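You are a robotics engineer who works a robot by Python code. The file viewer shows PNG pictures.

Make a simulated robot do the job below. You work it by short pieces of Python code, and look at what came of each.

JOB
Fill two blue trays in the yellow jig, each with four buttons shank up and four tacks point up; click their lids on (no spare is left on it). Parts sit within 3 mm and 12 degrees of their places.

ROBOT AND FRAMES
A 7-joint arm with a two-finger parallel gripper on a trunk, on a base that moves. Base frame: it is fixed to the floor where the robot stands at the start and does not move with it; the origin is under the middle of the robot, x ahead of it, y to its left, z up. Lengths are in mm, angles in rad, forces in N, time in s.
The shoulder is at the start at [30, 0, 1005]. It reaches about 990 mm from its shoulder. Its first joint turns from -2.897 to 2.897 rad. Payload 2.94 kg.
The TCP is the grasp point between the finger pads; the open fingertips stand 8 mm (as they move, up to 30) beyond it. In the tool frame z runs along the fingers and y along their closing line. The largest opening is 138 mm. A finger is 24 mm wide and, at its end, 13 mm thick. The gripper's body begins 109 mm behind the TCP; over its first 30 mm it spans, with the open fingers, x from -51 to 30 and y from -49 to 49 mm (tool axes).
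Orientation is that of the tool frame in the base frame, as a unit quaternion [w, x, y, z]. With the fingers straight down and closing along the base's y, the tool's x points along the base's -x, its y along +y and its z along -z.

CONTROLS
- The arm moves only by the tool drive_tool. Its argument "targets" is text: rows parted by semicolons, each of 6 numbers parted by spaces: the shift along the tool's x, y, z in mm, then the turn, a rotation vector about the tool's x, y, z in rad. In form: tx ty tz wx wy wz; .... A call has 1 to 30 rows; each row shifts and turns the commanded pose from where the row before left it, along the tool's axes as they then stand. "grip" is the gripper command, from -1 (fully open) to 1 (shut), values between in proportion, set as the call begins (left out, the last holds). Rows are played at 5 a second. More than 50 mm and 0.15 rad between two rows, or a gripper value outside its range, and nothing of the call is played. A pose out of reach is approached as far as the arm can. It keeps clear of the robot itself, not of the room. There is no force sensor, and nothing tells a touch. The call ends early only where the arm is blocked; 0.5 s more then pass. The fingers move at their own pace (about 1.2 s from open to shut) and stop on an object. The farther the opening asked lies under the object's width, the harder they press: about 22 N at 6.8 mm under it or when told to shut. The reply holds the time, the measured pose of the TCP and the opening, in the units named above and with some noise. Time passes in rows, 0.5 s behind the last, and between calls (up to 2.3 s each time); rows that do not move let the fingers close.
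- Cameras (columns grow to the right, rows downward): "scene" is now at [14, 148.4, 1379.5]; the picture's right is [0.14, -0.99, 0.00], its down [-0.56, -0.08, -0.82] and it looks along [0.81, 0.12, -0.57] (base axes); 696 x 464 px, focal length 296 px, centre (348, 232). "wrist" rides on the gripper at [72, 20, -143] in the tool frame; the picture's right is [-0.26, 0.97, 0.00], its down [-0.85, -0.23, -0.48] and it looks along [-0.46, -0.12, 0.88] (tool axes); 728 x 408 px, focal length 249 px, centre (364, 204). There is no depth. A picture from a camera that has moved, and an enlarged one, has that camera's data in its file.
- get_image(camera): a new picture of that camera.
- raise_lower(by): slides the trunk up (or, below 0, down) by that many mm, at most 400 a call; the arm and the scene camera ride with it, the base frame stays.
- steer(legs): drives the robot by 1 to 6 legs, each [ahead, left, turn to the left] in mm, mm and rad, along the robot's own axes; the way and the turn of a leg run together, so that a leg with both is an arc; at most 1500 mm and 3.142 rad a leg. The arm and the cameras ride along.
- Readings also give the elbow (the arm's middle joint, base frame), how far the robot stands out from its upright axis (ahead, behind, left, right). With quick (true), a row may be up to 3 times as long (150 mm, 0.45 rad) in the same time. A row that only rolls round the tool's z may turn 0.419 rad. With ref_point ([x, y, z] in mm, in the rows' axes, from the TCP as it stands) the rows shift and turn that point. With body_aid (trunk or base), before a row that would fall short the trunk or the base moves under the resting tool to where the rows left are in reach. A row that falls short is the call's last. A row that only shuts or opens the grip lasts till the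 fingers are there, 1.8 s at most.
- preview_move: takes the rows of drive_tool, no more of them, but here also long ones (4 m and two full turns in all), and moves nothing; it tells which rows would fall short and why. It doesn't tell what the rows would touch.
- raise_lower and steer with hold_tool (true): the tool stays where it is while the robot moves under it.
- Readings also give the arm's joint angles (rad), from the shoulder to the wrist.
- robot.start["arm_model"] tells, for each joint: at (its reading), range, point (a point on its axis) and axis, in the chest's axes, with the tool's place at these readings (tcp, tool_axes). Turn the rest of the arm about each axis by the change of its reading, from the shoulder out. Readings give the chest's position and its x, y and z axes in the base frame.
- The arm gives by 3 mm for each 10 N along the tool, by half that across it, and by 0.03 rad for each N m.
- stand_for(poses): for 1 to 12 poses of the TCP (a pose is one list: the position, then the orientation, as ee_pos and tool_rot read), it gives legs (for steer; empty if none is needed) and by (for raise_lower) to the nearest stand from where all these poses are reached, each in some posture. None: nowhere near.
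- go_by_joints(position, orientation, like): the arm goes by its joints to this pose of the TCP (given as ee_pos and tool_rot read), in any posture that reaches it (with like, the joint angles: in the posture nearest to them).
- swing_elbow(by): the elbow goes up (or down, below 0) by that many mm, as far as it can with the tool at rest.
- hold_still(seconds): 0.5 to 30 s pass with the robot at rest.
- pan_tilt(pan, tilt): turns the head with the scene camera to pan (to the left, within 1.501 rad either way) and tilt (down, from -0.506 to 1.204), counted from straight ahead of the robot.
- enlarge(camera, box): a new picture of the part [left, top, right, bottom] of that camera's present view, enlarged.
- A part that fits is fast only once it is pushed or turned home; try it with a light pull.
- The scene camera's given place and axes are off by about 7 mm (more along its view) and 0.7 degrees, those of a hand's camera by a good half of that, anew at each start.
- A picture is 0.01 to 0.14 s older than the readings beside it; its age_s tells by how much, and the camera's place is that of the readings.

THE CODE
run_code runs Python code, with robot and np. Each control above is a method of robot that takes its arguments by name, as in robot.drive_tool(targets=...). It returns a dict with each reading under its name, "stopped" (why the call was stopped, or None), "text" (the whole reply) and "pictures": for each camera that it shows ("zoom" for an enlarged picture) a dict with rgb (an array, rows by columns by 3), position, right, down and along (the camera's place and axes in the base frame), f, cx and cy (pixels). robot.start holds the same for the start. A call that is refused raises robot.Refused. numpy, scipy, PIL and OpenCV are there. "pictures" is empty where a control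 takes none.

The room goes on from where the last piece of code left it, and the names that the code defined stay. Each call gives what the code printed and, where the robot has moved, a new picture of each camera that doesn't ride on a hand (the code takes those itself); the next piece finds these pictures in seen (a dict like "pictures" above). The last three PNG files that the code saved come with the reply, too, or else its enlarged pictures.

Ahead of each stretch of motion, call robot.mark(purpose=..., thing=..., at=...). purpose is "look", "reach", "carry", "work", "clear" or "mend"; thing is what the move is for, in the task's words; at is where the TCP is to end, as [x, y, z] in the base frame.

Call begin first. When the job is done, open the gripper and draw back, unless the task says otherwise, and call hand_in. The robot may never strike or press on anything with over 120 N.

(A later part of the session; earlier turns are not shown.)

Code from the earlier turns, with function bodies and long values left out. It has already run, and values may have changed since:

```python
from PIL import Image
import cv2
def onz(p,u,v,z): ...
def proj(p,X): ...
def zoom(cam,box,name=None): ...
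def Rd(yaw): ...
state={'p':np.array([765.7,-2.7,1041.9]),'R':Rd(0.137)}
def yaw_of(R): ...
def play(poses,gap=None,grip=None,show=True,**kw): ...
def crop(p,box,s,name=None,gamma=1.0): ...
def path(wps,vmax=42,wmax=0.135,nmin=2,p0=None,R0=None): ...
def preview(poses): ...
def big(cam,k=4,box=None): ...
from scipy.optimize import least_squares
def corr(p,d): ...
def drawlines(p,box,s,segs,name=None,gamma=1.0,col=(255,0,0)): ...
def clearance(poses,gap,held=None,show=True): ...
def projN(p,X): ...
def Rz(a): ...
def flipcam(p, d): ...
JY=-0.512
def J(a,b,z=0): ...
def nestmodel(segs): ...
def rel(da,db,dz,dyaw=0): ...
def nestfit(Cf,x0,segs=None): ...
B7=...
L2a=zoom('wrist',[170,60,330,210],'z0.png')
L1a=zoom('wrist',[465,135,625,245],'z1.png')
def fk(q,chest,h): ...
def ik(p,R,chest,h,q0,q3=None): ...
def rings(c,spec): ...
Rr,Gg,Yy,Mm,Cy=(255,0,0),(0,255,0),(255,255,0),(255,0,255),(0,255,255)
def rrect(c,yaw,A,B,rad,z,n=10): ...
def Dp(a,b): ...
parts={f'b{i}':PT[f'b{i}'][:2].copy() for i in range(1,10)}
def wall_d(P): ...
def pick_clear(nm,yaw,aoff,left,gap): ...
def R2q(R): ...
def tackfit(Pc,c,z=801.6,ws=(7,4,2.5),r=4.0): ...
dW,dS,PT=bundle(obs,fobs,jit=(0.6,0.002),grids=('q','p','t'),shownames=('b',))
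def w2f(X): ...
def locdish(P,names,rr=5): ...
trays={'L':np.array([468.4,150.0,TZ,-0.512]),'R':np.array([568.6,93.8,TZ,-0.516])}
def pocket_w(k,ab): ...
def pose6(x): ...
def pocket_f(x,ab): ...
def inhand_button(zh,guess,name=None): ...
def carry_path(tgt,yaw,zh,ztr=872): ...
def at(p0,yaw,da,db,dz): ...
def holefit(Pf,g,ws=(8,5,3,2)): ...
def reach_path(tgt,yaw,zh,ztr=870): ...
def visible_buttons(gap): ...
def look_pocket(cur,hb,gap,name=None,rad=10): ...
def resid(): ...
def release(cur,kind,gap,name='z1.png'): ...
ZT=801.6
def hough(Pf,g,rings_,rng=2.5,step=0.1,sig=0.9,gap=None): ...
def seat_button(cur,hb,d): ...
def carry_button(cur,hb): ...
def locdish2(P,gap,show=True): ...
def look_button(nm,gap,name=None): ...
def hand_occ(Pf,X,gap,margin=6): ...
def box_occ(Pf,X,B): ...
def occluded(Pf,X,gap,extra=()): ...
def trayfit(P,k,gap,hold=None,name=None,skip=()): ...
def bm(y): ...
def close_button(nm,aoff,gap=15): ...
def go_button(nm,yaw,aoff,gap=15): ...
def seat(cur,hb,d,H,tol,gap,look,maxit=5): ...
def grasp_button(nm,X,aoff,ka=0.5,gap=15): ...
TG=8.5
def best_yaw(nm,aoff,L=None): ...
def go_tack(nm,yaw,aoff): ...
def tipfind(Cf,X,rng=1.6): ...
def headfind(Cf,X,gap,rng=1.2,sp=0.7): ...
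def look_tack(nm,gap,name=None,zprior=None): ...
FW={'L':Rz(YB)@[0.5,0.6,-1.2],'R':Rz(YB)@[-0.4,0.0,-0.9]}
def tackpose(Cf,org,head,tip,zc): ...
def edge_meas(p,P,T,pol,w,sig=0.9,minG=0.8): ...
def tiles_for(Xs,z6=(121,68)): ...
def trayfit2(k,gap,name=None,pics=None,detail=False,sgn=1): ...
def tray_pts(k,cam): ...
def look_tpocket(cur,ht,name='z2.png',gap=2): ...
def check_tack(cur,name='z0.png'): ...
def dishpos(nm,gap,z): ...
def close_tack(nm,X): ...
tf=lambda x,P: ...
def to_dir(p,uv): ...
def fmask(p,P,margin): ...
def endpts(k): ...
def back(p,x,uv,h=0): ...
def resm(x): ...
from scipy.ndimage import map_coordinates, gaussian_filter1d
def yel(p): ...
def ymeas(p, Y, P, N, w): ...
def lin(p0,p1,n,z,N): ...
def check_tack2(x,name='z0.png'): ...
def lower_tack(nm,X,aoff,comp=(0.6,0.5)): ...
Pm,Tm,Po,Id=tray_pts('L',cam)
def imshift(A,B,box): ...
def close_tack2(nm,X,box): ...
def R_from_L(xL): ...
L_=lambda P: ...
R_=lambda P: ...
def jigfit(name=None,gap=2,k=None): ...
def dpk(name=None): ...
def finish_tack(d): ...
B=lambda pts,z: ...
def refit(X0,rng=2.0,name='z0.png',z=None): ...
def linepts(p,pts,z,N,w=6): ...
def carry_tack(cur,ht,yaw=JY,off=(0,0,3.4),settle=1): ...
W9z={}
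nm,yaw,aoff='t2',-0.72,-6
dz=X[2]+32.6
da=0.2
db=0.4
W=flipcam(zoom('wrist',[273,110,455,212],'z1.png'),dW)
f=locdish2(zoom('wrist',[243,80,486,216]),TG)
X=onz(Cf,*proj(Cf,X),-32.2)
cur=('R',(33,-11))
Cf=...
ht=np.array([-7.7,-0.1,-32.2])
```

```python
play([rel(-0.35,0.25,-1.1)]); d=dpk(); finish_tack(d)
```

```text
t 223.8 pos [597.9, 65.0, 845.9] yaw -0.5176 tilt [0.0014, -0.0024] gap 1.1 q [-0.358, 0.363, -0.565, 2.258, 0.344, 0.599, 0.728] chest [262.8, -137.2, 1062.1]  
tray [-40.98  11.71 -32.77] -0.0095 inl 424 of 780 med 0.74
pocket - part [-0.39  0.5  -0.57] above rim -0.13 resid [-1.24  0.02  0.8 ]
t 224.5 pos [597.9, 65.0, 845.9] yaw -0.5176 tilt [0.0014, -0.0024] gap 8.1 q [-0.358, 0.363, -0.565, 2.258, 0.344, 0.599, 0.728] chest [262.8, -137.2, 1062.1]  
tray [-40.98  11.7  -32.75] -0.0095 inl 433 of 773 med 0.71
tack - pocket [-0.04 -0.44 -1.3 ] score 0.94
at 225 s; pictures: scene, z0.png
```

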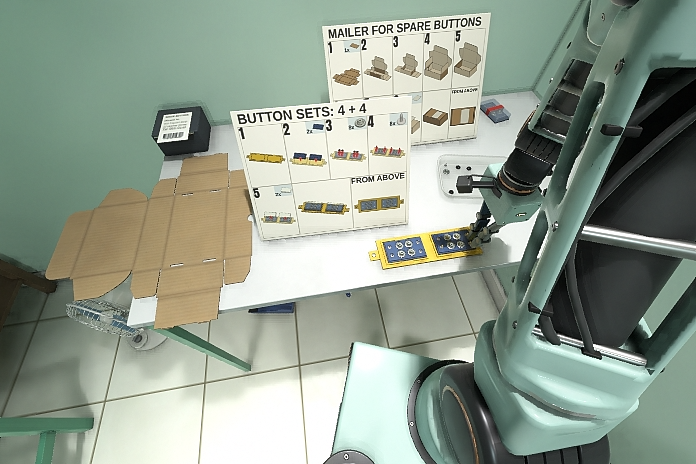

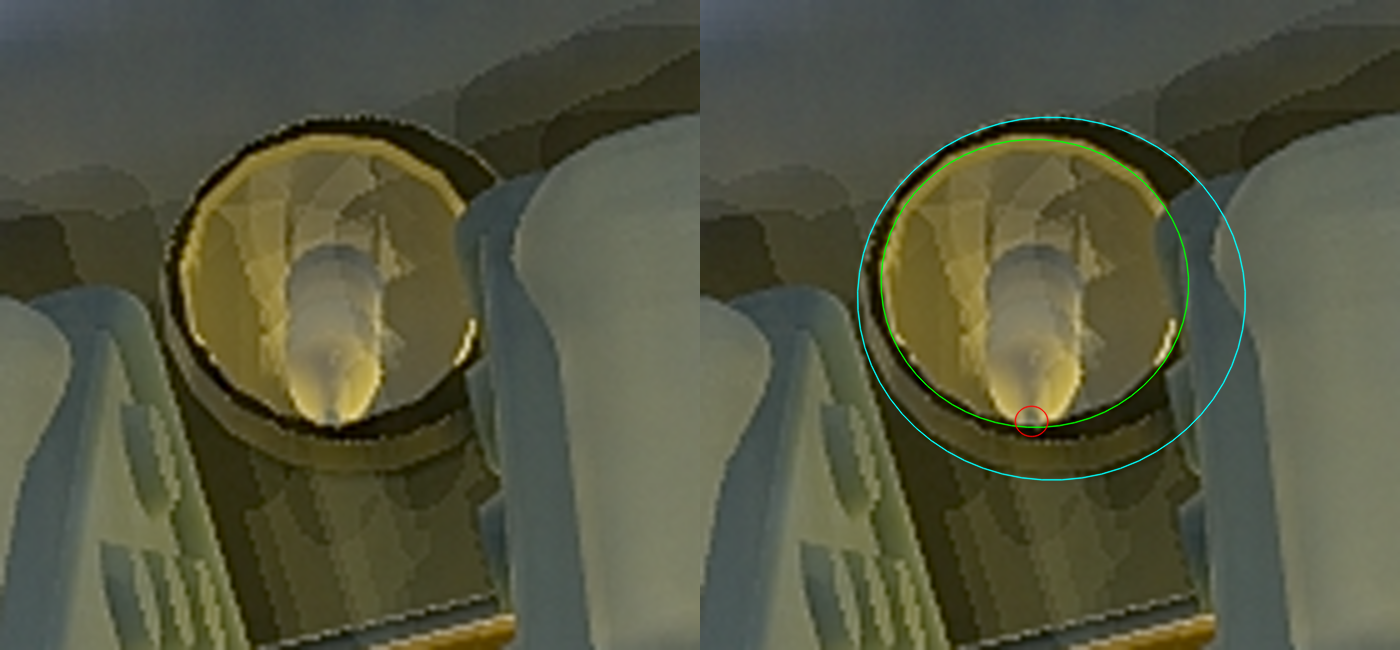

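```python
Image.fromarray(crop(W9z['l2'],[0,0,728,408],2,None,1.0)).save('z0.png')
Image.fromarray(np.vstack([np.hstack([L2a['rgb'],L1a['rgb']]),np.hstack([W9z['l1']['rgb'],B7['rgb'][:408,:728]])])).save('z1.png')
big('scene',box=[225,90,420,245]) if False else zoom('scene',[250,180,366,240],'z2.png');
for p_ in(L2a,L1a,B7,W9z['l2']): print(p_['position'],p_['f'],p_['rgb'].shape)
```

```text
[878.7  29.5 991.9] 677.0 (408, 728, 3)
[878.7  29.5 991.9] 923.2 (408, 728, 3)
[878.7  29.5 991.9] 995.6 (1632, 2912, 3)
[707.1  71.1 978.7] 995.6 (408, 728, 3)
at 225 s; pictures: z0.png, z1.png, z2.png
```

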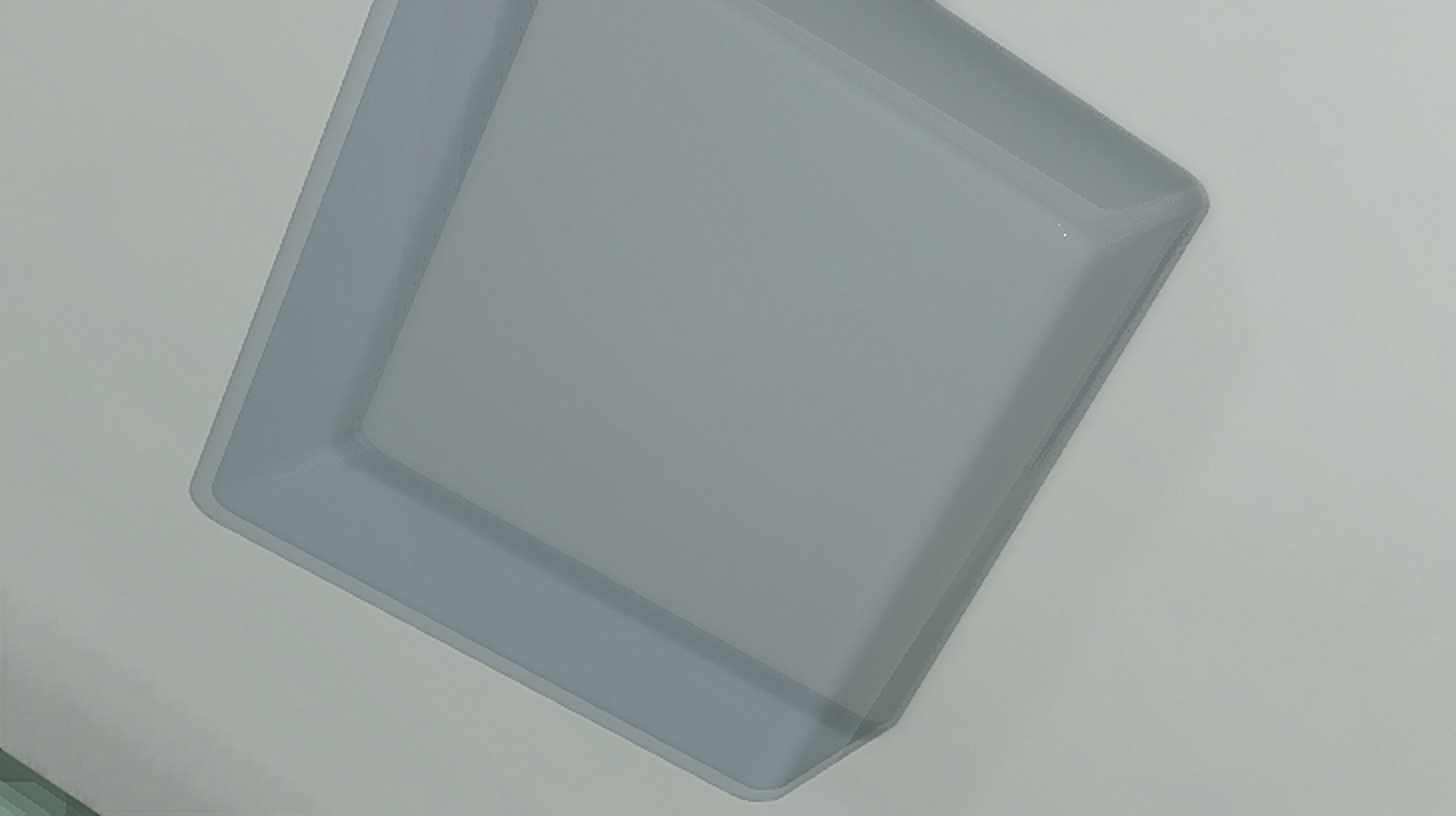

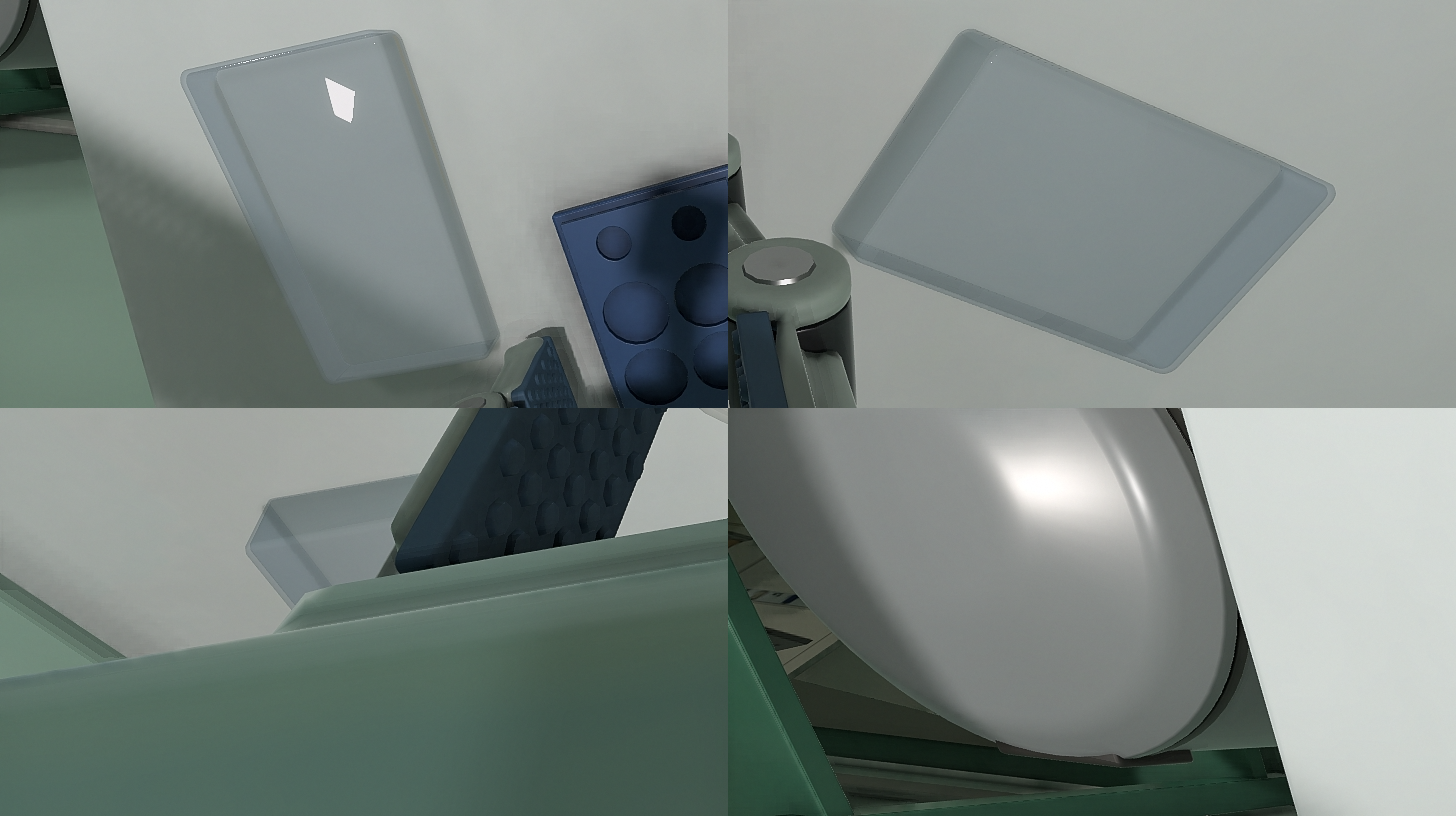

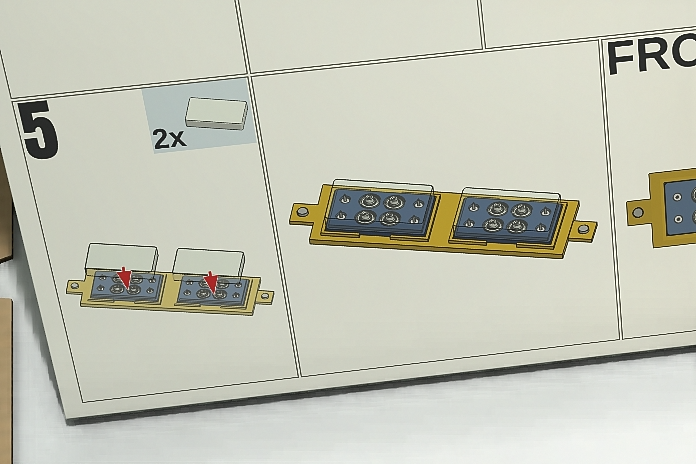

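```python
def plane(p,u0,u1):
    d=to_dir(p,np.array([u0,u1],float)); n=np.cross(d[0],d[1]); return p['position'],n/np.linalg.norm(n),d
def lid_res(x,obs,ZB=798):
    c=np.r_[x[:2],0]; R=Rz(x[2]); Lx,Ly,H=x[3:6]; r=[]
    for p,u0,u1,top in obs:
        o,n,d=plane(p,u0,u1); z=ZB+(H-0.4 if top else 0.1)
        Q=np.array([(o+dd*(z-o[2])/dd[2]-c)@R for dd in d]); dq=np.abs(Q[1]-Q[0])
        ax=1 if dq[0]>dq[1] else 0; half=(Lx,Ly)[ax]/2-(0.4 if top else 0)
        r+=list(np.abs(Q[:,ax])-half)
    return np.array(r)
A=corr(W9z['l2'],dW); Bq=corr(L2a,dW); h=lambda *a:np.array(a)/2
obs2=[(A,h(375,0),h(191,482),1),(A,h(215,522),h(745,797),1),(A,h(938,0),h(1198,180),0),(A,h(1208,210),h(897,724),0),
      (Bq,(182,82),(326,377),1),(Bq,(402,42),(498,333),0),(Bq,(260,53),(365,31),0),(Bq,(335,382),(485,359),1)]
s=least_squares(lambda x:lid_res(x,obs2),[893,-78,-0.15,88,52,17]); print(np.round(s.x,3).tolist(),s.fun); lid2=s.x
Cq=corr(L1a,dW)
obs1=[(Cq,(230,36),(106,224),0),(Cq,(250,32),(545,161),0),(Cq,(606,196),(445,370),1),(Cq,(135,262),(430,371),1)]
s=least_squares(lambda v:lid_res(np.r_[v,lid2[3:]],obs1),[1020,120,0.75]); print(np.round(s.x,3).tolist(),s.fun); lid1=np.r_[s.x,lid2[3:]]
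print(state['r']['text'])
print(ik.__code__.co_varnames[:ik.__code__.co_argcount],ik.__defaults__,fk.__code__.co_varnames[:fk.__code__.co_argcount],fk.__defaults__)
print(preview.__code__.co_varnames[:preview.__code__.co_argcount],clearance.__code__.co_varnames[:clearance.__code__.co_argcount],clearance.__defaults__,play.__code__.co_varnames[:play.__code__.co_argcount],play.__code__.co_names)
```

```text
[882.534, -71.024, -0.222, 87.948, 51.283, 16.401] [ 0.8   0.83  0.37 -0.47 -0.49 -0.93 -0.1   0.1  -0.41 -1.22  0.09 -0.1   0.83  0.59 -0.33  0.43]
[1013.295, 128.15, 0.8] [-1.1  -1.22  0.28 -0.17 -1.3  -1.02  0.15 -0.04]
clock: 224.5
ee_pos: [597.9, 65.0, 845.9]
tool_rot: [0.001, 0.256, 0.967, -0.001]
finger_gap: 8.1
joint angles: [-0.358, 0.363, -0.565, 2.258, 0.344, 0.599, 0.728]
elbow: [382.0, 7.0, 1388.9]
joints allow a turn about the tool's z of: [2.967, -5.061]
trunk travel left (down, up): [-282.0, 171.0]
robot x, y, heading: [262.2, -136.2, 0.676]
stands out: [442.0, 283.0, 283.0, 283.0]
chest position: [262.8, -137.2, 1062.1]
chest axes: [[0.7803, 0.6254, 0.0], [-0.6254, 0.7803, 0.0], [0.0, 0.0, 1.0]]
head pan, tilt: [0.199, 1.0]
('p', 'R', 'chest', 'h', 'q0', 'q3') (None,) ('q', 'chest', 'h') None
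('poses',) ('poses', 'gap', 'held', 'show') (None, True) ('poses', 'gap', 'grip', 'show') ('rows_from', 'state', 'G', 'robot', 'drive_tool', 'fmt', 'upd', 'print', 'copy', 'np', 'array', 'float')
at 225 s; pictures: none, as the robot has not moved
```

```python
def pose(p,yaw): return [float(v) for v in np.r_[p,R2q(Rd(yaw))]]
P1=[pose([1013.3,128.2,831],0.8),pose([1013.3,128.2,865],0.8)]
PT=[pose([468.4,150,841],JY),pose([568.6,93.8,841],JY)]
for pp in(P1,P1+PT,P1+PT[1:]):
    r=robot.stand_for(poses=pp); print(r['text'] if isinstance(r,dict) else r)
q=np.array(state['r']['joint angles'])
for ch in([262.8,-137,1062],[262.8,-137,1130],[262.8,-137,1200],[300,-137,1062],[300,-137,1130],[330,-150,1062],[330,-150,1130]):
    o=[]
    for P,yy in(([1013.3,128.2,831],0.8),([1013.3,128.2,870],0.8),([882.5,-71,831],-0.222),([468.4,150,841],JY),([568.6,93.8,841],JY)):
        out=ik(np.array(P),Rd(yy),np.array(ch,float),0.676,q); o.append(out)
    print(ch); [print('   ',np.round(v[0],2).tolist(),v[1:]) for v in o]
print(robot.start['arm_model'] if False else '')
```

```text
legs: [[300.0, -75.0, 0.0]]
by: -200.0
legs: [[300.0, -150.0, 0.0]]
by: -200.0
legs: [[300.0, -150.0, 0.0]]
by: -200.0
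[262.8, -137, 1062]
    [0.3, 1.44, -0.56, 0.19, 0.56, 1.45, -0.53] (28.845747472889798,)
    [0.3, 1.38, -0.57, 0.19, 0.56, 1.5, -0.52] (30.32180077257999,)
    [0.26, 0.92, -0.56, 1.34, 0.52, 1.03, -0.02] (2.2737367544323206e-13,)
    [-0.82, 0.3, -0.56, 2.38, 0.31, 0.53, 1.19] (2.2737367544323206e-13,)
    [-0.48, 0.36, -0.56, 2.29, 0.35, 0.58, 0.83] (1.1368683772161603e-13,)
[262.8, -137, 1130]
    [0.3, 1.53, -0.57, 0.19, 0.58, 1.36, -0.53] (28.684457283039364,)
    [0.3, 1.48, -0.57, 0.19, 0.57, 1.41, -0.53] (28.3963408657512,)
    [0.26, 1.04, -0.56, 1.34, 0.61, 0.94, -0.07] (4.547473508864641e-13,)
    [-0.81, 0.53, -0.56, 2.39, 0.77, 0.4, 0.77] (4.547473508864641e-13,)
    [-0.47, 0.57, -0.56, 2.3, 0.73, 0.45, 0.49] (2.1316282072803006e-13,)
[262.8, -137, 1200]
    [0.3, 1.62, -0.56, 0.19, 0.58, 1.26, -0.53] (31.813772629378946,)
    [0.3, 1.57, -0.57, 0.19, 0.58, 1.32, -0.53] (29.65399090721303,)
    [0.27, 1.18, -0.56, 1.3, 0.71, 0.86, -0.12] (3.474862164335292e-14,)
    [-0.83, 0.79, -0.56, 2.35, 1.37, 0.4, 0.24] (2.2737367544323206e-13,)
    [-0.48, 0.81, -0.56, 2.26, 1.23, 0.42, 0.06] (1.6321062457300052e-13,)
[300, -137, 1062]
    [0.28, 1.43, -0.57, 0.19, 0.56, 1.51, -0.51] (10.565754124104728,)
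    [0.28, 1.38, -0.57, 0.19, 0.56, 1.56, -0.51] (12.19805232483725,)
    [0.22, 0.83, -0.56, 1.52, 0.51, 0.95, -0.04] (1.1368683772161603e-13,)
    [-0.93, 0.25, -0.56, 2.44, 0.28, 0.51, 1.32] (5.115907697472721e-13,)
    [-0.56, 0.3, -0.56, 2.38, 0.31, 0.53, 0.93] (3.524291969370097e-12,)
[300, -137, 1130]
    [0.28, 1.53, -0.56, 0.19, 0.57, 1.42, -0.51] (10.253066680099323,)
    [0.28, 1.47, -0.57, 0.19, 0.57, 1.47, -0.51] (10.035165381451066,)
    [0.22, 0.96, -0.56, 1.52, 0.62, 0.85, -0.11] (2.4158453015843406e-13,)
    [-0.92, 0.5, -0.56, 2.45, 0.81, 0.36, 0.83] (1.1368683772161603e-13,)
    [-0.55, 0.53, -0.56, 2.39, 0.77, 0.4, 0.51] (3.410605131648481e-13,)
[330, -150, 1062]
    [0.2, 1.36, -0.56, 0.38, 0.55, 1.47, -0.53] (3.410605131648481e-13,)
    [0.25, 1.38, -0.57, 0.19, 0.55, 1.6, -0.48] (0.14841314393618177,)
    [0.16, 0.76, -0.56, 1.64, 0.5, 0.88, -0.03] (2.2737367544323206e-13,)
    [-1.03, 0.25, -0.56, 2.44, 0.28, 0.5, 1.43] (1.1368683772161603e-13,)
    [-0.66, 0.27, -0.56, 2.42, 0.29, 0.51, 1.04] (1.1368683772161603e-13,)
[330, -150, 1130]
    [0.2, 1.44, -0.56, 0.4, 0.57, 1.36, -0.53] (6.821210263296962e-13,)
    [0.19, 1.38, -0.56, 0.41, 0.56, 1.41, -0.53] (2.2737367544323206e-13,)
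    [0.16, 0.9, -0.56, 1.65, 0.63, 0.79, -0.12] (3.410605131648481e-13,)
    [-1.03, 0.5, -0.56, 2.45, 0.81, 0.36, 0.93] (4.547473508864641e-13,)
    [-0.65, 0.51, -0.56, 2.43, 0.79, 0.38, 0.58] (9.824796193910533e-12,)
at 225 s; pictures: scene
```

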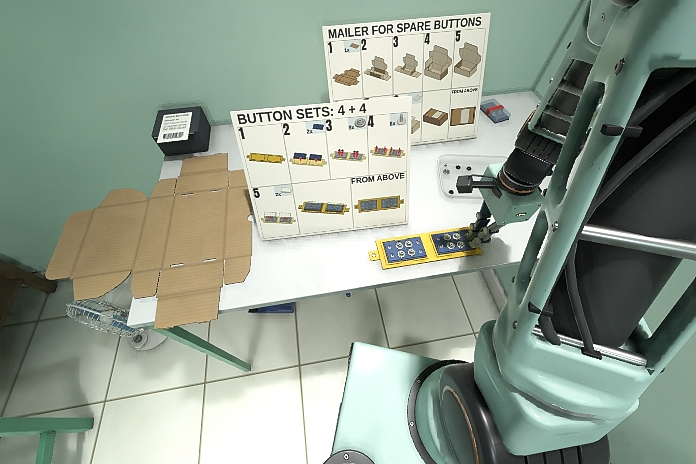

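```python
p0=state['p'].copy(); y0=yaw_of(state['R']); yl=lid2[2]; tg=lid2[:2].copy(); u=(tg-p0[:2])/np.linalg.norm(tg-p0[:2])
wps=[(np.r_[p0[:2]+0.3*u,p0[2]+15],Rd(y0)),(np.r_[p0[:2]+20*u,880],Rd(y0+0.03*(yl-y0))),(np.r_[(p0[:2]+tg)/2,898],Rd((y0+yl)/2)),(np.r_[tg-6*u,892],Rd(yl))]
ps=path(wps,vmax=42); cl=clearance(ps,8); t=preview(ps)
assert 'every row' in t and min([v[0] for v in cl.values()]+[99])>15
robot.mark(purpose='reach',thing='lid',at=[float(tg[0]),float(tg[1]),831])
play(ps)
HL=zoom('wrist',[243,70,486,206],'z0.png'); HLf=flipcam(HL,dW); print(resid())
```

```text
{'wallR': (66, 8, [-53.0, -52.0, -180.0])}
9 rows: every row is in reach
t 226.9 pos [877.5, -69.6, 893.1] yaw -0.2264 tilt [0.0, 0.0] gap 8.1 q [0.291, 0.803, -0.508, 1.323, 0.4, 1.117, 0.056] chest [264.2, -136.8, 1062.7]  
[ 0.63 -1.05  1.1 ]
at 227 s; pictures: scene, z0.png
```

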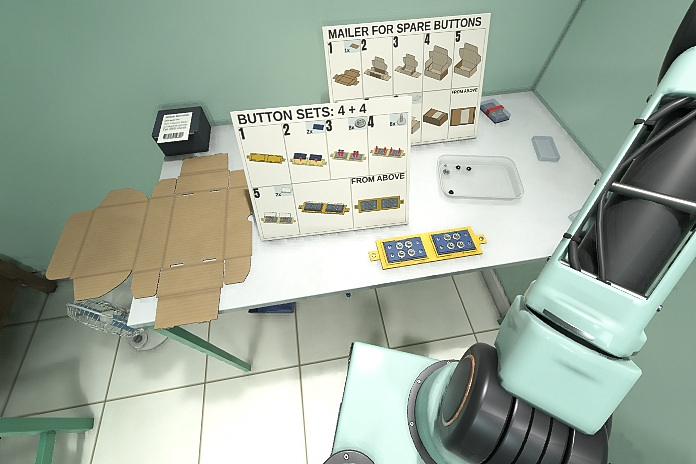

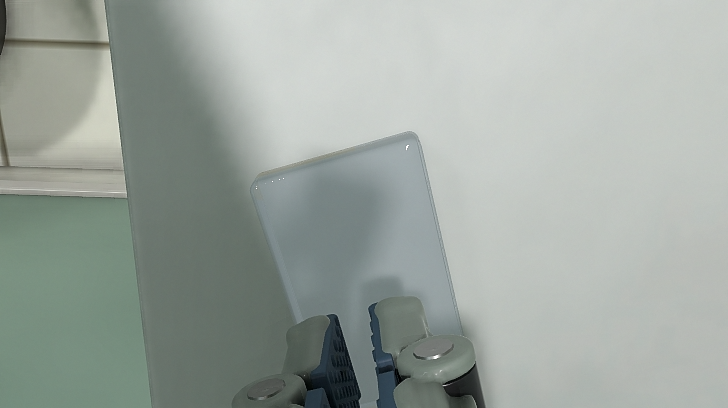

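```python
def lid_lines(x,Lx,Ly,H,R=None):
    # x: centre of the rim (a,b,z), yaw
    R=Rz(x[3]) if R is None else R; out=[]
    for z,col,ins in((0,(255,0,0),0),(H,(0,255,0),0)):
        c=[np.array([sa*(Lx/2-ins),sb*(Ly/2-ins),z]) for sa,sb in((-1,-1),(1,-1),(1,1),(-1,1),(-1,-1))]
        for i in range(4): out.append((np.linspace(R@c[i]+x[:3],R@c[i+1]+x[:3],24),col))
    return out
def dots(p,lines,s=2,gamma=0.8,box=(0,0,728,408)):
    a=crop(p,list(box),s,None,gamma).copy()
    for P,col in lines:
        for u,v in projN(p,P): cv2.circle(a,(int(round((s*(u-box[0])-.5)*16)),int(round((s*(v-box[1])-.5)*16))),14,col,-1,cv2.LINE_AA,4)
    return a
y=yaw_of(state['R']); tp=0.5*(state['m']+state['p'])
xl=np.r_[Rz(-y)@(np.r_[lid2[:2],798]-tp)+[0,0,1],0]; print(xl)
HZ=flipcam(zoom('wrist',[304,108,425,176]),dW)
Image.fromarray(dots(HZ,lid_lines(xl,88,52,16.4))).save('z0.png')
zoom('scene',[370,205,486,282],'z1.png');
SL1=zoom('scene',[490,110,606,187],'z2.png')
```

```text
[  5.54  -0.81 -93.55   0.  ]
at 227 s; pictures: z0.png, z1.png, z2.png
```

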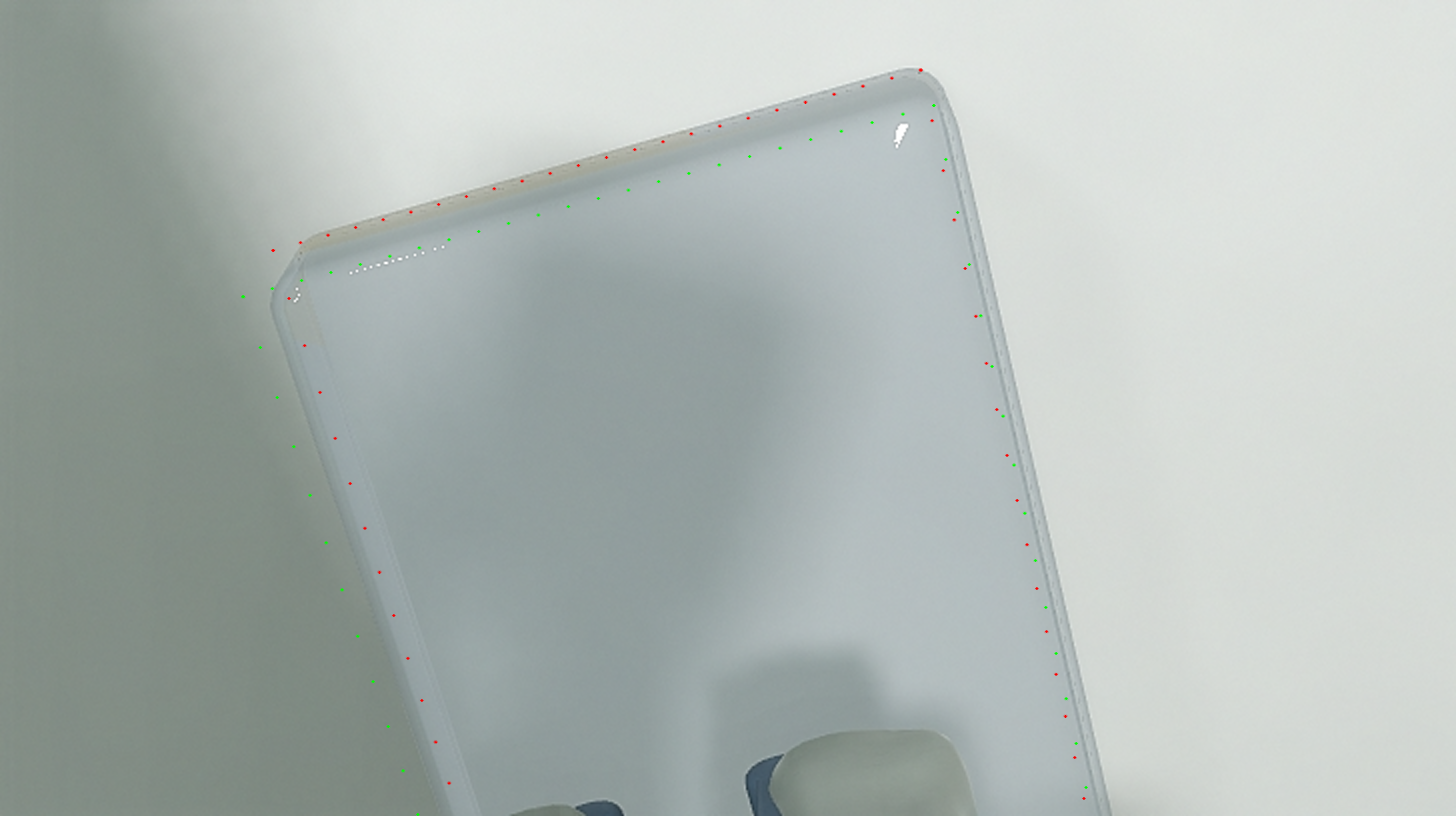

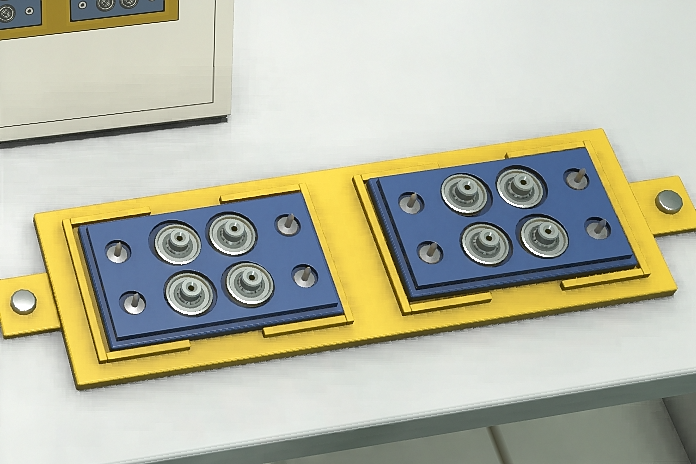

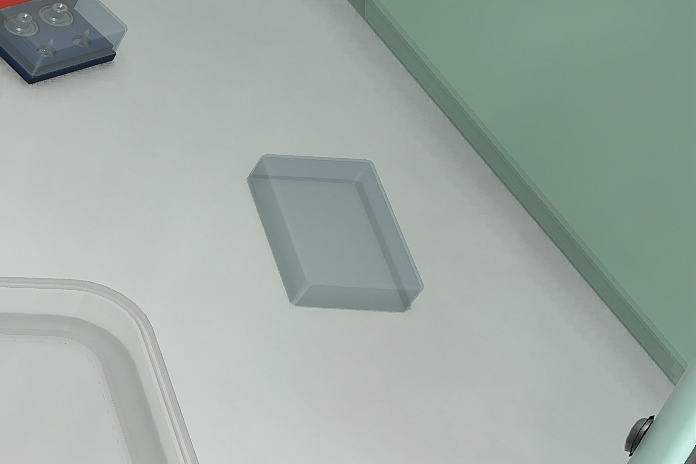

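```python
da,db,dz=5.4,1.1,-93.5+34.5
wps=[rel(da*0.8,db*0.8,dz*0.3),rel(da,db,dz*0.7),rel(da,db,dz+3)]
ps=path(wps,vmax=16)+[rel(da,db,dz)]; cl=clearance(ps,74); t=preview(ps)
assert 'every row' in t and min([v[0] for v in cl.values()]+[99])>10
play(ps,gap=72)
GZ=flipcam(zoom('wrist',[273,100,455,202]),dW); print(resid())
xl=np.array([0,-0.2,-34.5,0]); Image.fromarray(dots(GZ,lid_lines(xl,88,52,16.4))).save('z0.png')
zoom('wrist',[243,110,486,246],'z1.png');
```

```text
{'wallR': (62, 4, [-53.0, -52.0, -180.0])}
5 rows: every row is in reach
t 228.1 pos [881.9, -70.2, 832.3] yaw -0.2264 tilt [0.0, 0.0] gap 71.6 q [0.312, 0.894, -0.469, 1.339, 0.429, 1.012, 0.038] chest [264.3, -136.8, 1062.7]  
[-0.35 -1.77 -0.7 ]
at 228 s; pictures: scene, z0.png, z1.png
```

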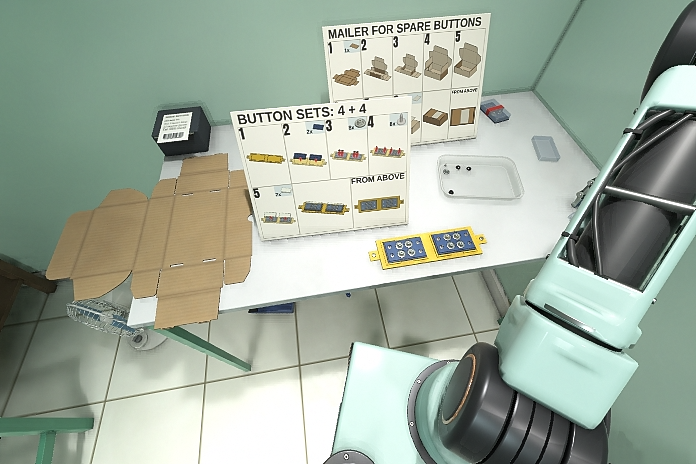

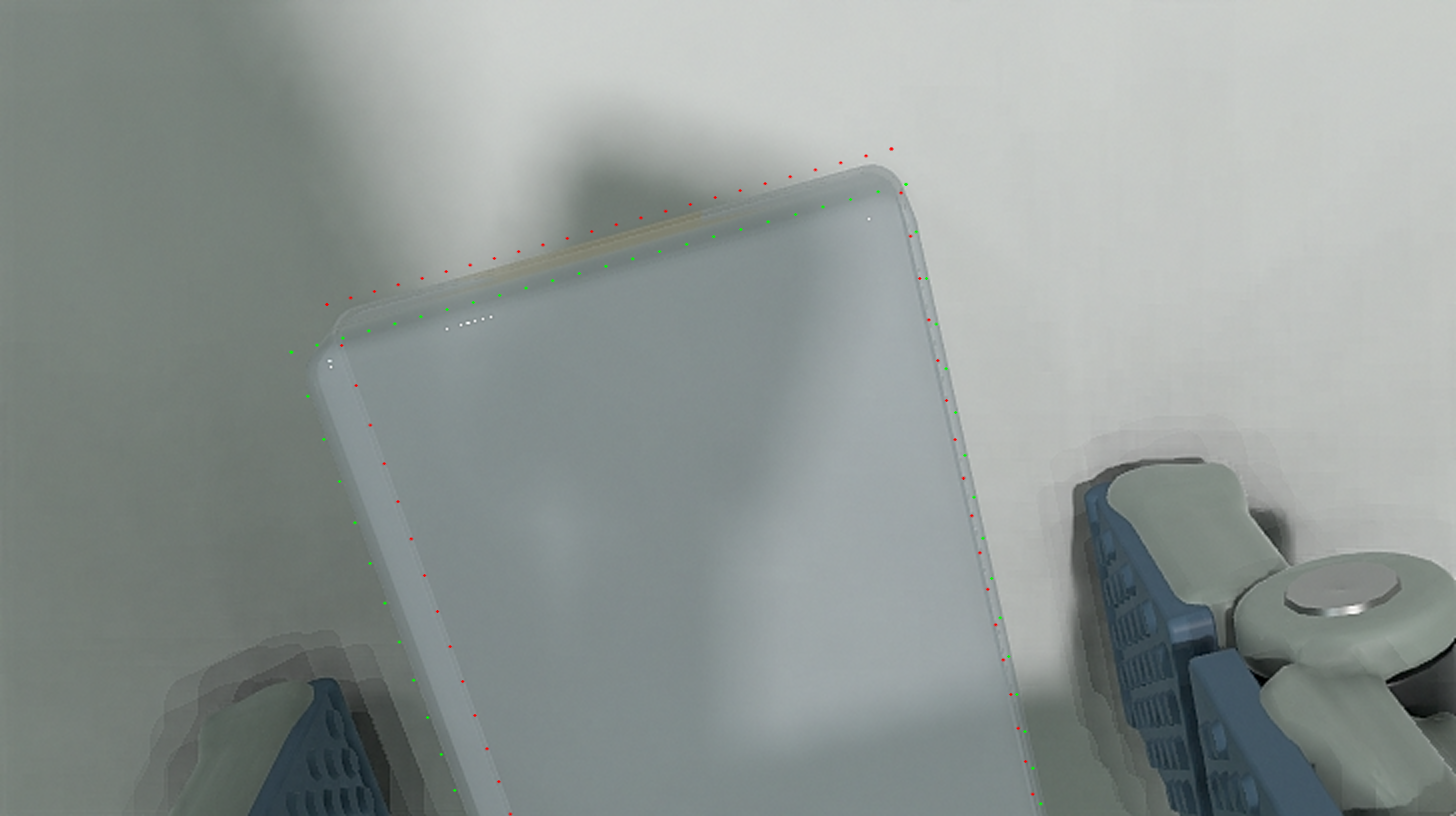

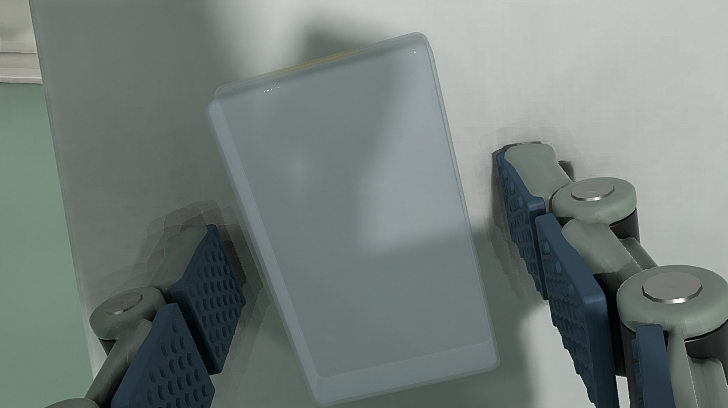

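```python
play([rel(0,0,0)],gap=44)
boxes=[[296,112,417,180],[310,150,431,218],[320,185,441,253]]
LP=[flipcam(zoom('wrist',b),dW) for b in boxes]
for i,p_ in enumerate(LP): Image.fromarray(crop(p_,[0,0,728,408],2,None,0.8)).save('z%d.png'%i)
print(resid())
```

```text
t 228.9 pos [881.8, -70.2, 832.2] yaw -0.2264 tilt [0.0, 0.0] gap 52.9 q [0.314, 0.894, -0.469, 1.339, 0.429, 1.012, 0.038] chest [264.3, -136.8, 1062.7]  
[-0.45 -1.79 -0.8 ]
at 229 s; pictures: scene, z0.png, z1.png, z2.png
```

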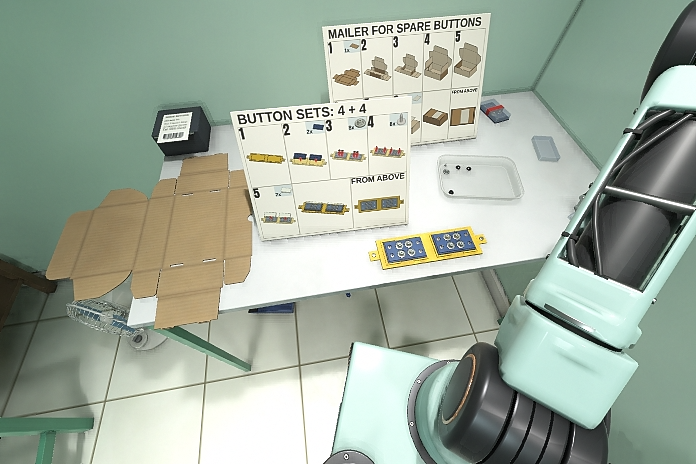

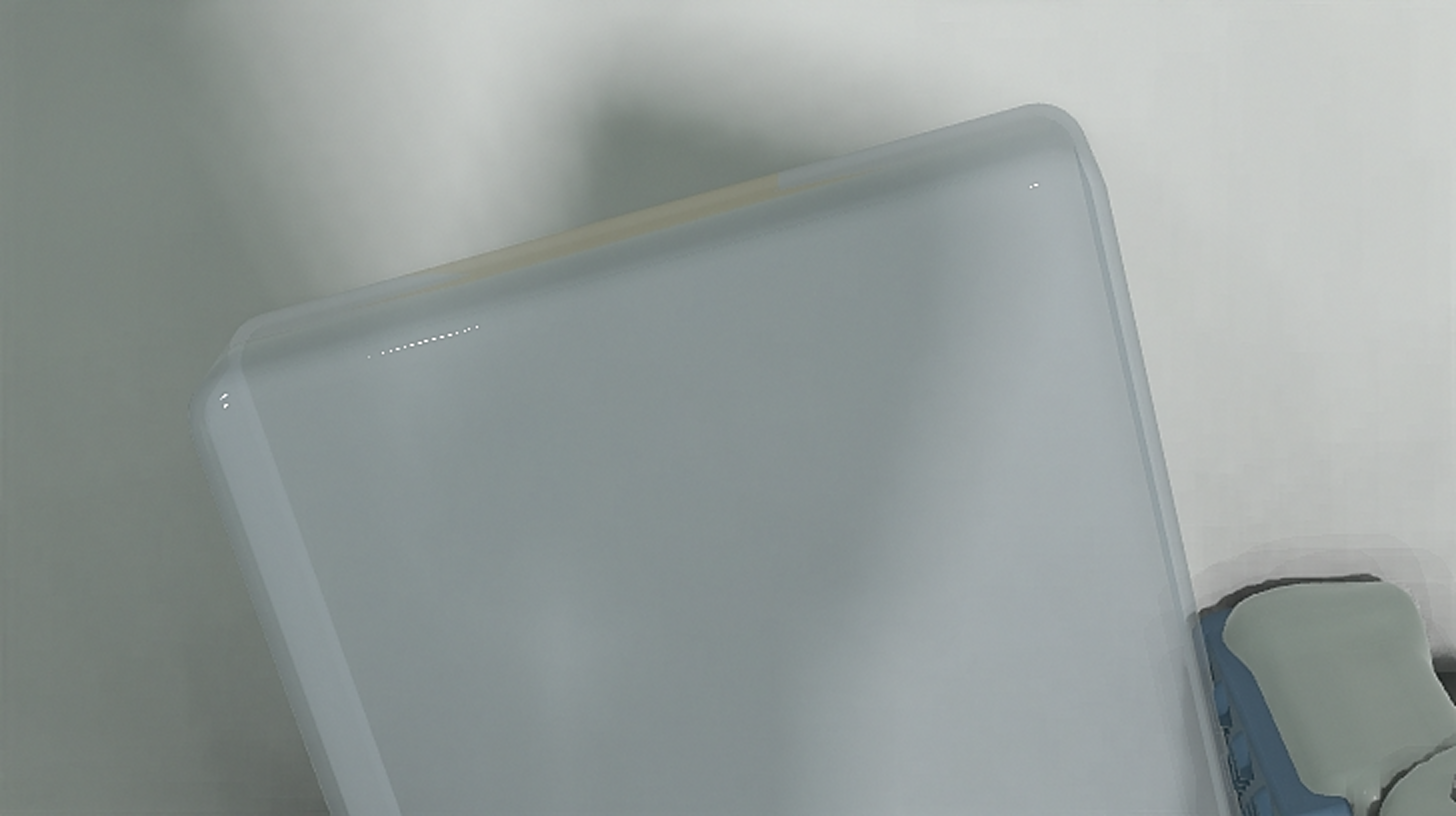

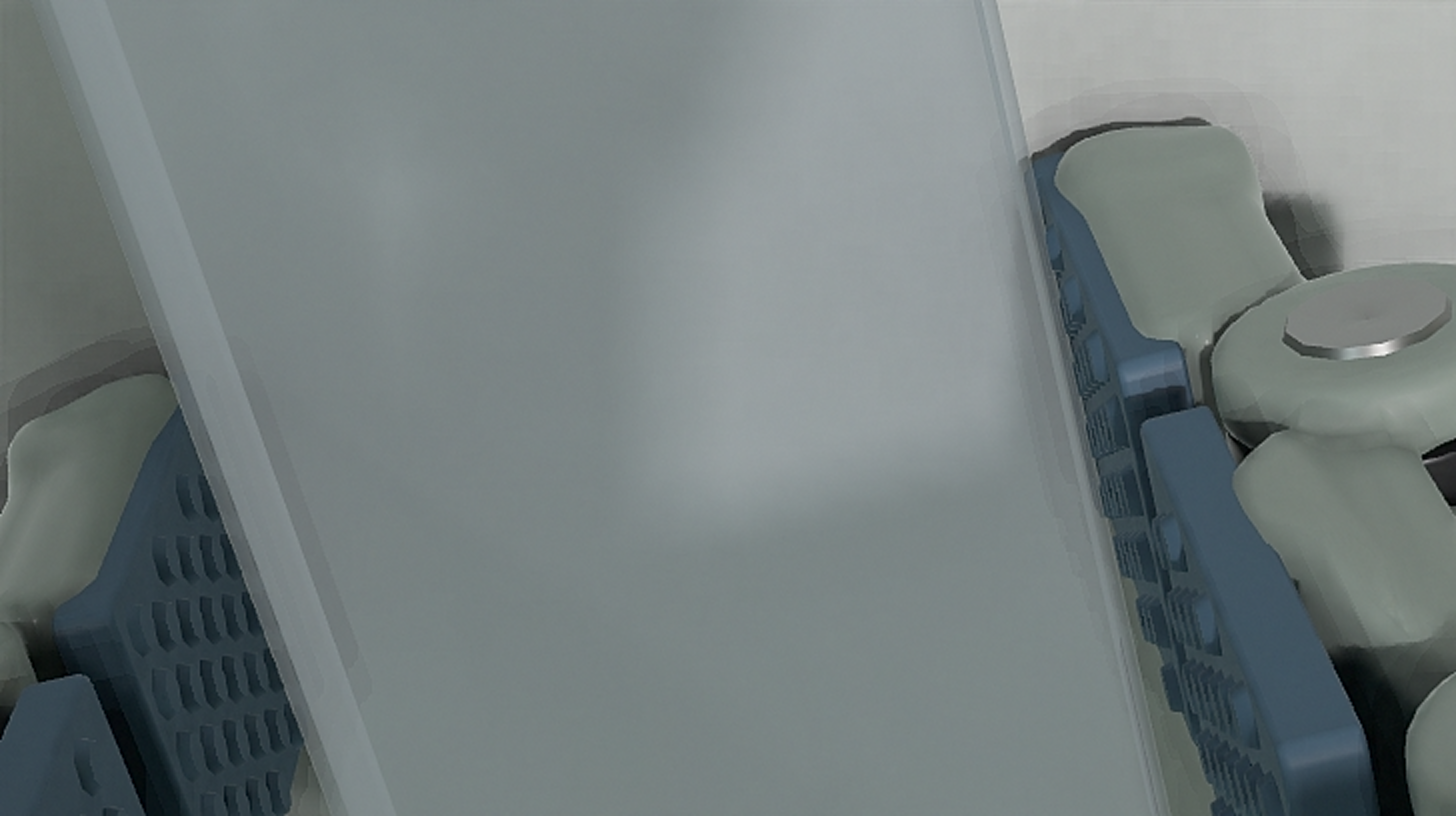

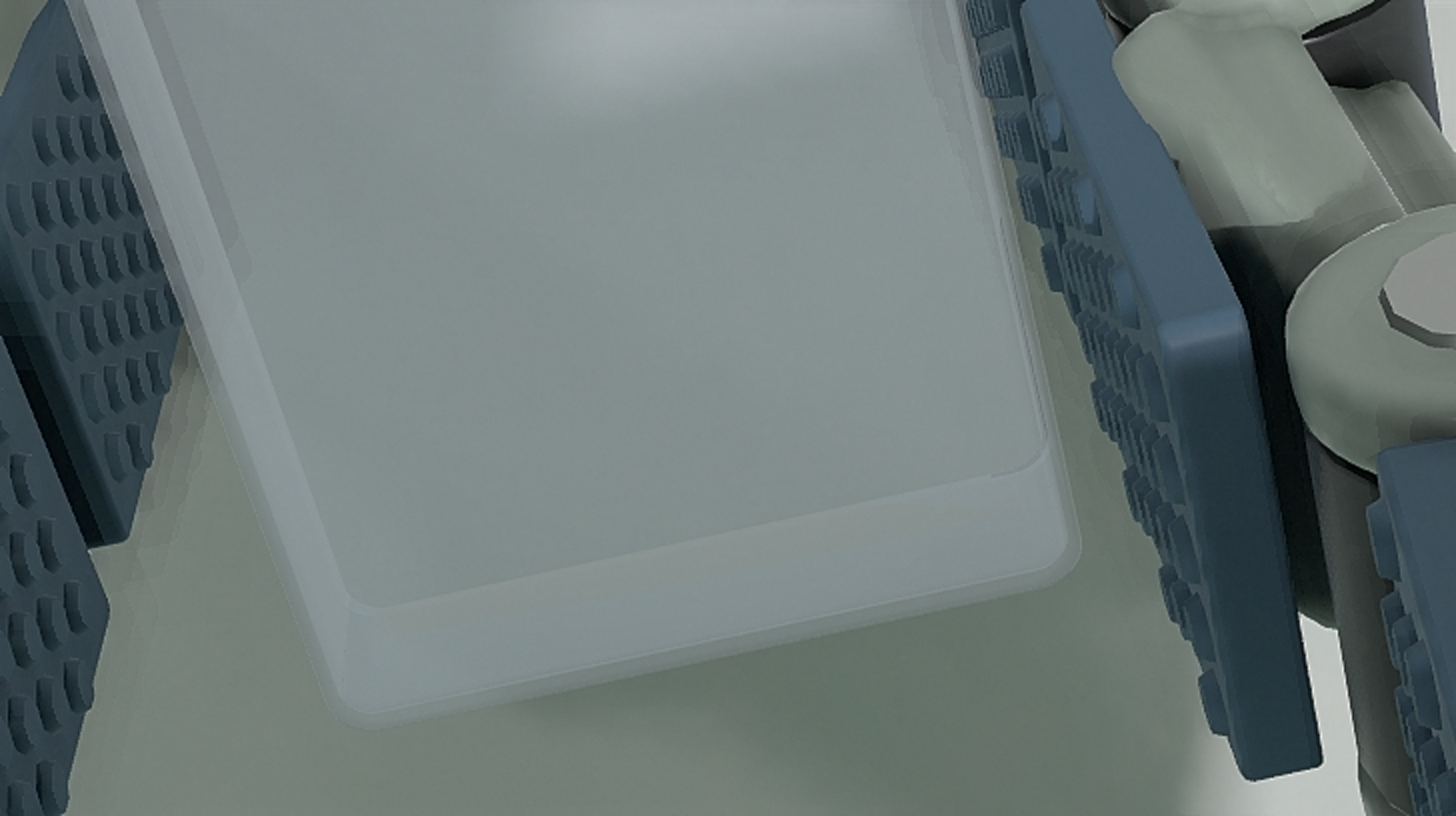

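```python
def sideprof(pics,z,side,c0,span,yaw=0,half=5,ctr=(0,0),Rl=None):
    # side 'a': edge of constant a (runs along b)
    ss=np.arange(c0-half,c0+half,0.04); tt=np.linspace(span[0],span[1],60); acc=np.zeros(len(ss)); cnt=np.zeros(len(ss))
    R=Rz(yaw) if Rl is None else Rl
    for p in pics:
        g=p['rgb'].astype(float).mean(2)
        for t in tt:
            P=(np.c_[ss,0*ss+t,0*ss] if side=='a' else np.c_[0*ss+t,ss,0*ss])@R.T+[ctr[0],ctr[1],z]
            uv=projN(p,P)
            if uv[:,0].min()<2 or uv[:,0].max()>726 or uv[:,1].min()<2 or uv[:,1].max()>406: continue
            acc+=map_coordinates(g,[uv[:,1]-.5,uv[:,0]-.5],order=1); cnt+=1
    v=acc/np.maximum(cnt,1); return ss,v,gaussian_filter1d(v,1.5,order=1)/0.04
def peaks(ss,gd,n=5):
    a=np.abs(gd); i=[k for k in range(1,len(a)-1) if a[k]>=a[k-1] and a[k]>a[k+1]]; i=sorted(i,key=lambda k:-a[k])[:n]
    return [(round(float(ss[k]),2),round(float(gd[k]),1)) for k in sorted(i)]
zr=-33.6
for nm_,side,c0,spans in(('near','a',-42,[(-20,-8),(8,20)]),('far','a',46,[(-18,-6),(6,18)]),('left','b',-27,[(-36,-20),(22,38)]),('right','b',25,[(-36,-20),(22,38)])):
    for sp in spans:
        ss,v,gd=sideprof(LP,zr,side,c0,sp,half=9 if nm_=='far' else 6); print(nm_,sp,peaks(ss,gd,6))
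```

```text
near (-20, -8) [(-43.4, -86.4), (-42.68, -22.9), (-40.52, 18.7), (-40.12, 18.2), (-39.4, 122.0), (-39.24, -115.6)]
near (8, 20) [(-43.72, -15.0), (-43.36, -54.5), (-42.64, -23.8), (-41.76, -16.2), (-40.52, 19.0), (-40.04, 20.5)]
far (-18, -6) [(44.56, 36.2), (45.16, -5.4), (53.16, -12.9), (53.4, 22.1), (53.64, -58.6), (54.68, -13.9)]
far (6, 18) [(44.52, 37.1), (45.16, -6.7), (53.12, -10.0), (53.36, 22.5), (53.6, -60.1), (54.68, -15.5)]
left (-36, -20) [(-30.12, 37.0), (-29.8, 11.1), (-29.44, 14.5), (-28.92, 64.0), (-26.32, 7.4), (-25.68, -48.9)]
left (22, 38) [(-30.24, 44.6), (-30.04, -12.5), (-29.84, 9.9), (-29.64, 11.5), (-29.04, 52.2), (-25.8, -45.1)]
right (-36, -20) [(25.52, -67.2), (26.0, 111.9), (26.24, -27.1), (26.64, -39.0), (26.88, 215.5), (27.12, -9.6)]
right (22, 38) [(25.84, -70.9), (26.84, -97.8), (28.28, -50.6), (29.4, -61.5), (30.04, 64.1), (30.28, -53.8)]
at 229 s; pictures: none, as the robot has not moved
```

```python
hl=np.array([0.95,-0.1,-33.6]); k='L'; yaw=-0.5155
tgt=trays[k][:3]-Rz(yaw)@np.r_[hl[:2],0]-FW[k]; tgt[2]-=hl[2]   # rim level with the boss top
p0=state['p']; y0=yaw_of(state['R']); dd=tgt[:2]-p0[:2]; u=dd/np.linalg.norm(dd); ztr=884
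O=lambda a,b,z:tgt+Rz(yaw)@np.array([a,b,z],float)
wps=[(np.r_[p0[:2]+0.5*u,p0[2]+14],Rd(y0)),(np.r_[p0[:2]+22*u,ztr-12],Rd(y0+0.03*(yaw-y0))),(np.r_[p0[:2]+dd/2,ztr+4],Rd(y0+0.7*(yaw-y0))),
     (O(0,0.5,30)-np.r_[14*u,0],Rd(yaw)),(O(0,0.5,16),Rd(yaw))]
ps=path(wps,vmax=42)+[(O(0,0.5,9),Rd(yaw)),(O(0,0.5,5.5),Rd(yaw)),(O(0,0.5,4.5),Rd(yaw))]
cl=clearance(ps,53); t=preview(ps)
assert 'every row' in t and min([v[0] for v in cl.values()]+[99])>12
robot.mark(purpose='carry',thing='lid onto the left tray',at=[float(v) for v in tgt-[0,0,3.7]])
play(ps)
x=jigfit(None,53,'L'); print('tray - lid',x[:3]-hl,x[3],'resid',resid())
def lidview(x,name,box=(296,112,417,180),gamma=0.7):
    p=flipcam(zoom('wrist',list(box)),dW)
    Ls=[(P,(0,255,0)) for P,c in lid_lines(np.r_[hl,0],88.7,52.8,16.4)[:4]]+[(P,(255,0,0)) for P,c in lid_lines(x[:4],83.7,47.94,0)[:4]]+[(tf(x,Pm[Id<8])[::3],(255,0,0))]
    Image.fromarray(dots(p,Ls,gamma=gamma)).save(name); return p
lidview(x,'z0.png'); lidview(x,'z1.png',(320,185,441,253));
```

```text
{'card1': (29, 15, [-16.0, 60.0, 4.0]), 'wallR': (65, 0, [-53.0, -52.0, -180.0])}
16 rows: every row is in reach
t 232.4 pos [467.1, 148.0, 850.9] yaw -0.5176 tilt [0.0005, 0.0019] gap 52.9 q [-0.812, 0.255, -0.552, 2.381, 0.255, 0.555, 1.25] chest [262.7, -137.1, 1060.6]  
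jig [  1.24   1.27 -38.56] 0.0013 n 203 med 0.20 prior [  0.51   1.28 -37.9 ]
tray - lid [ 0.29  1.37 -4.96] 0.0012779710147839008 resid [ 0.73 -2.2  -0.4 ]
at 232 s; pictures: scene, z0.png, z1.png
```

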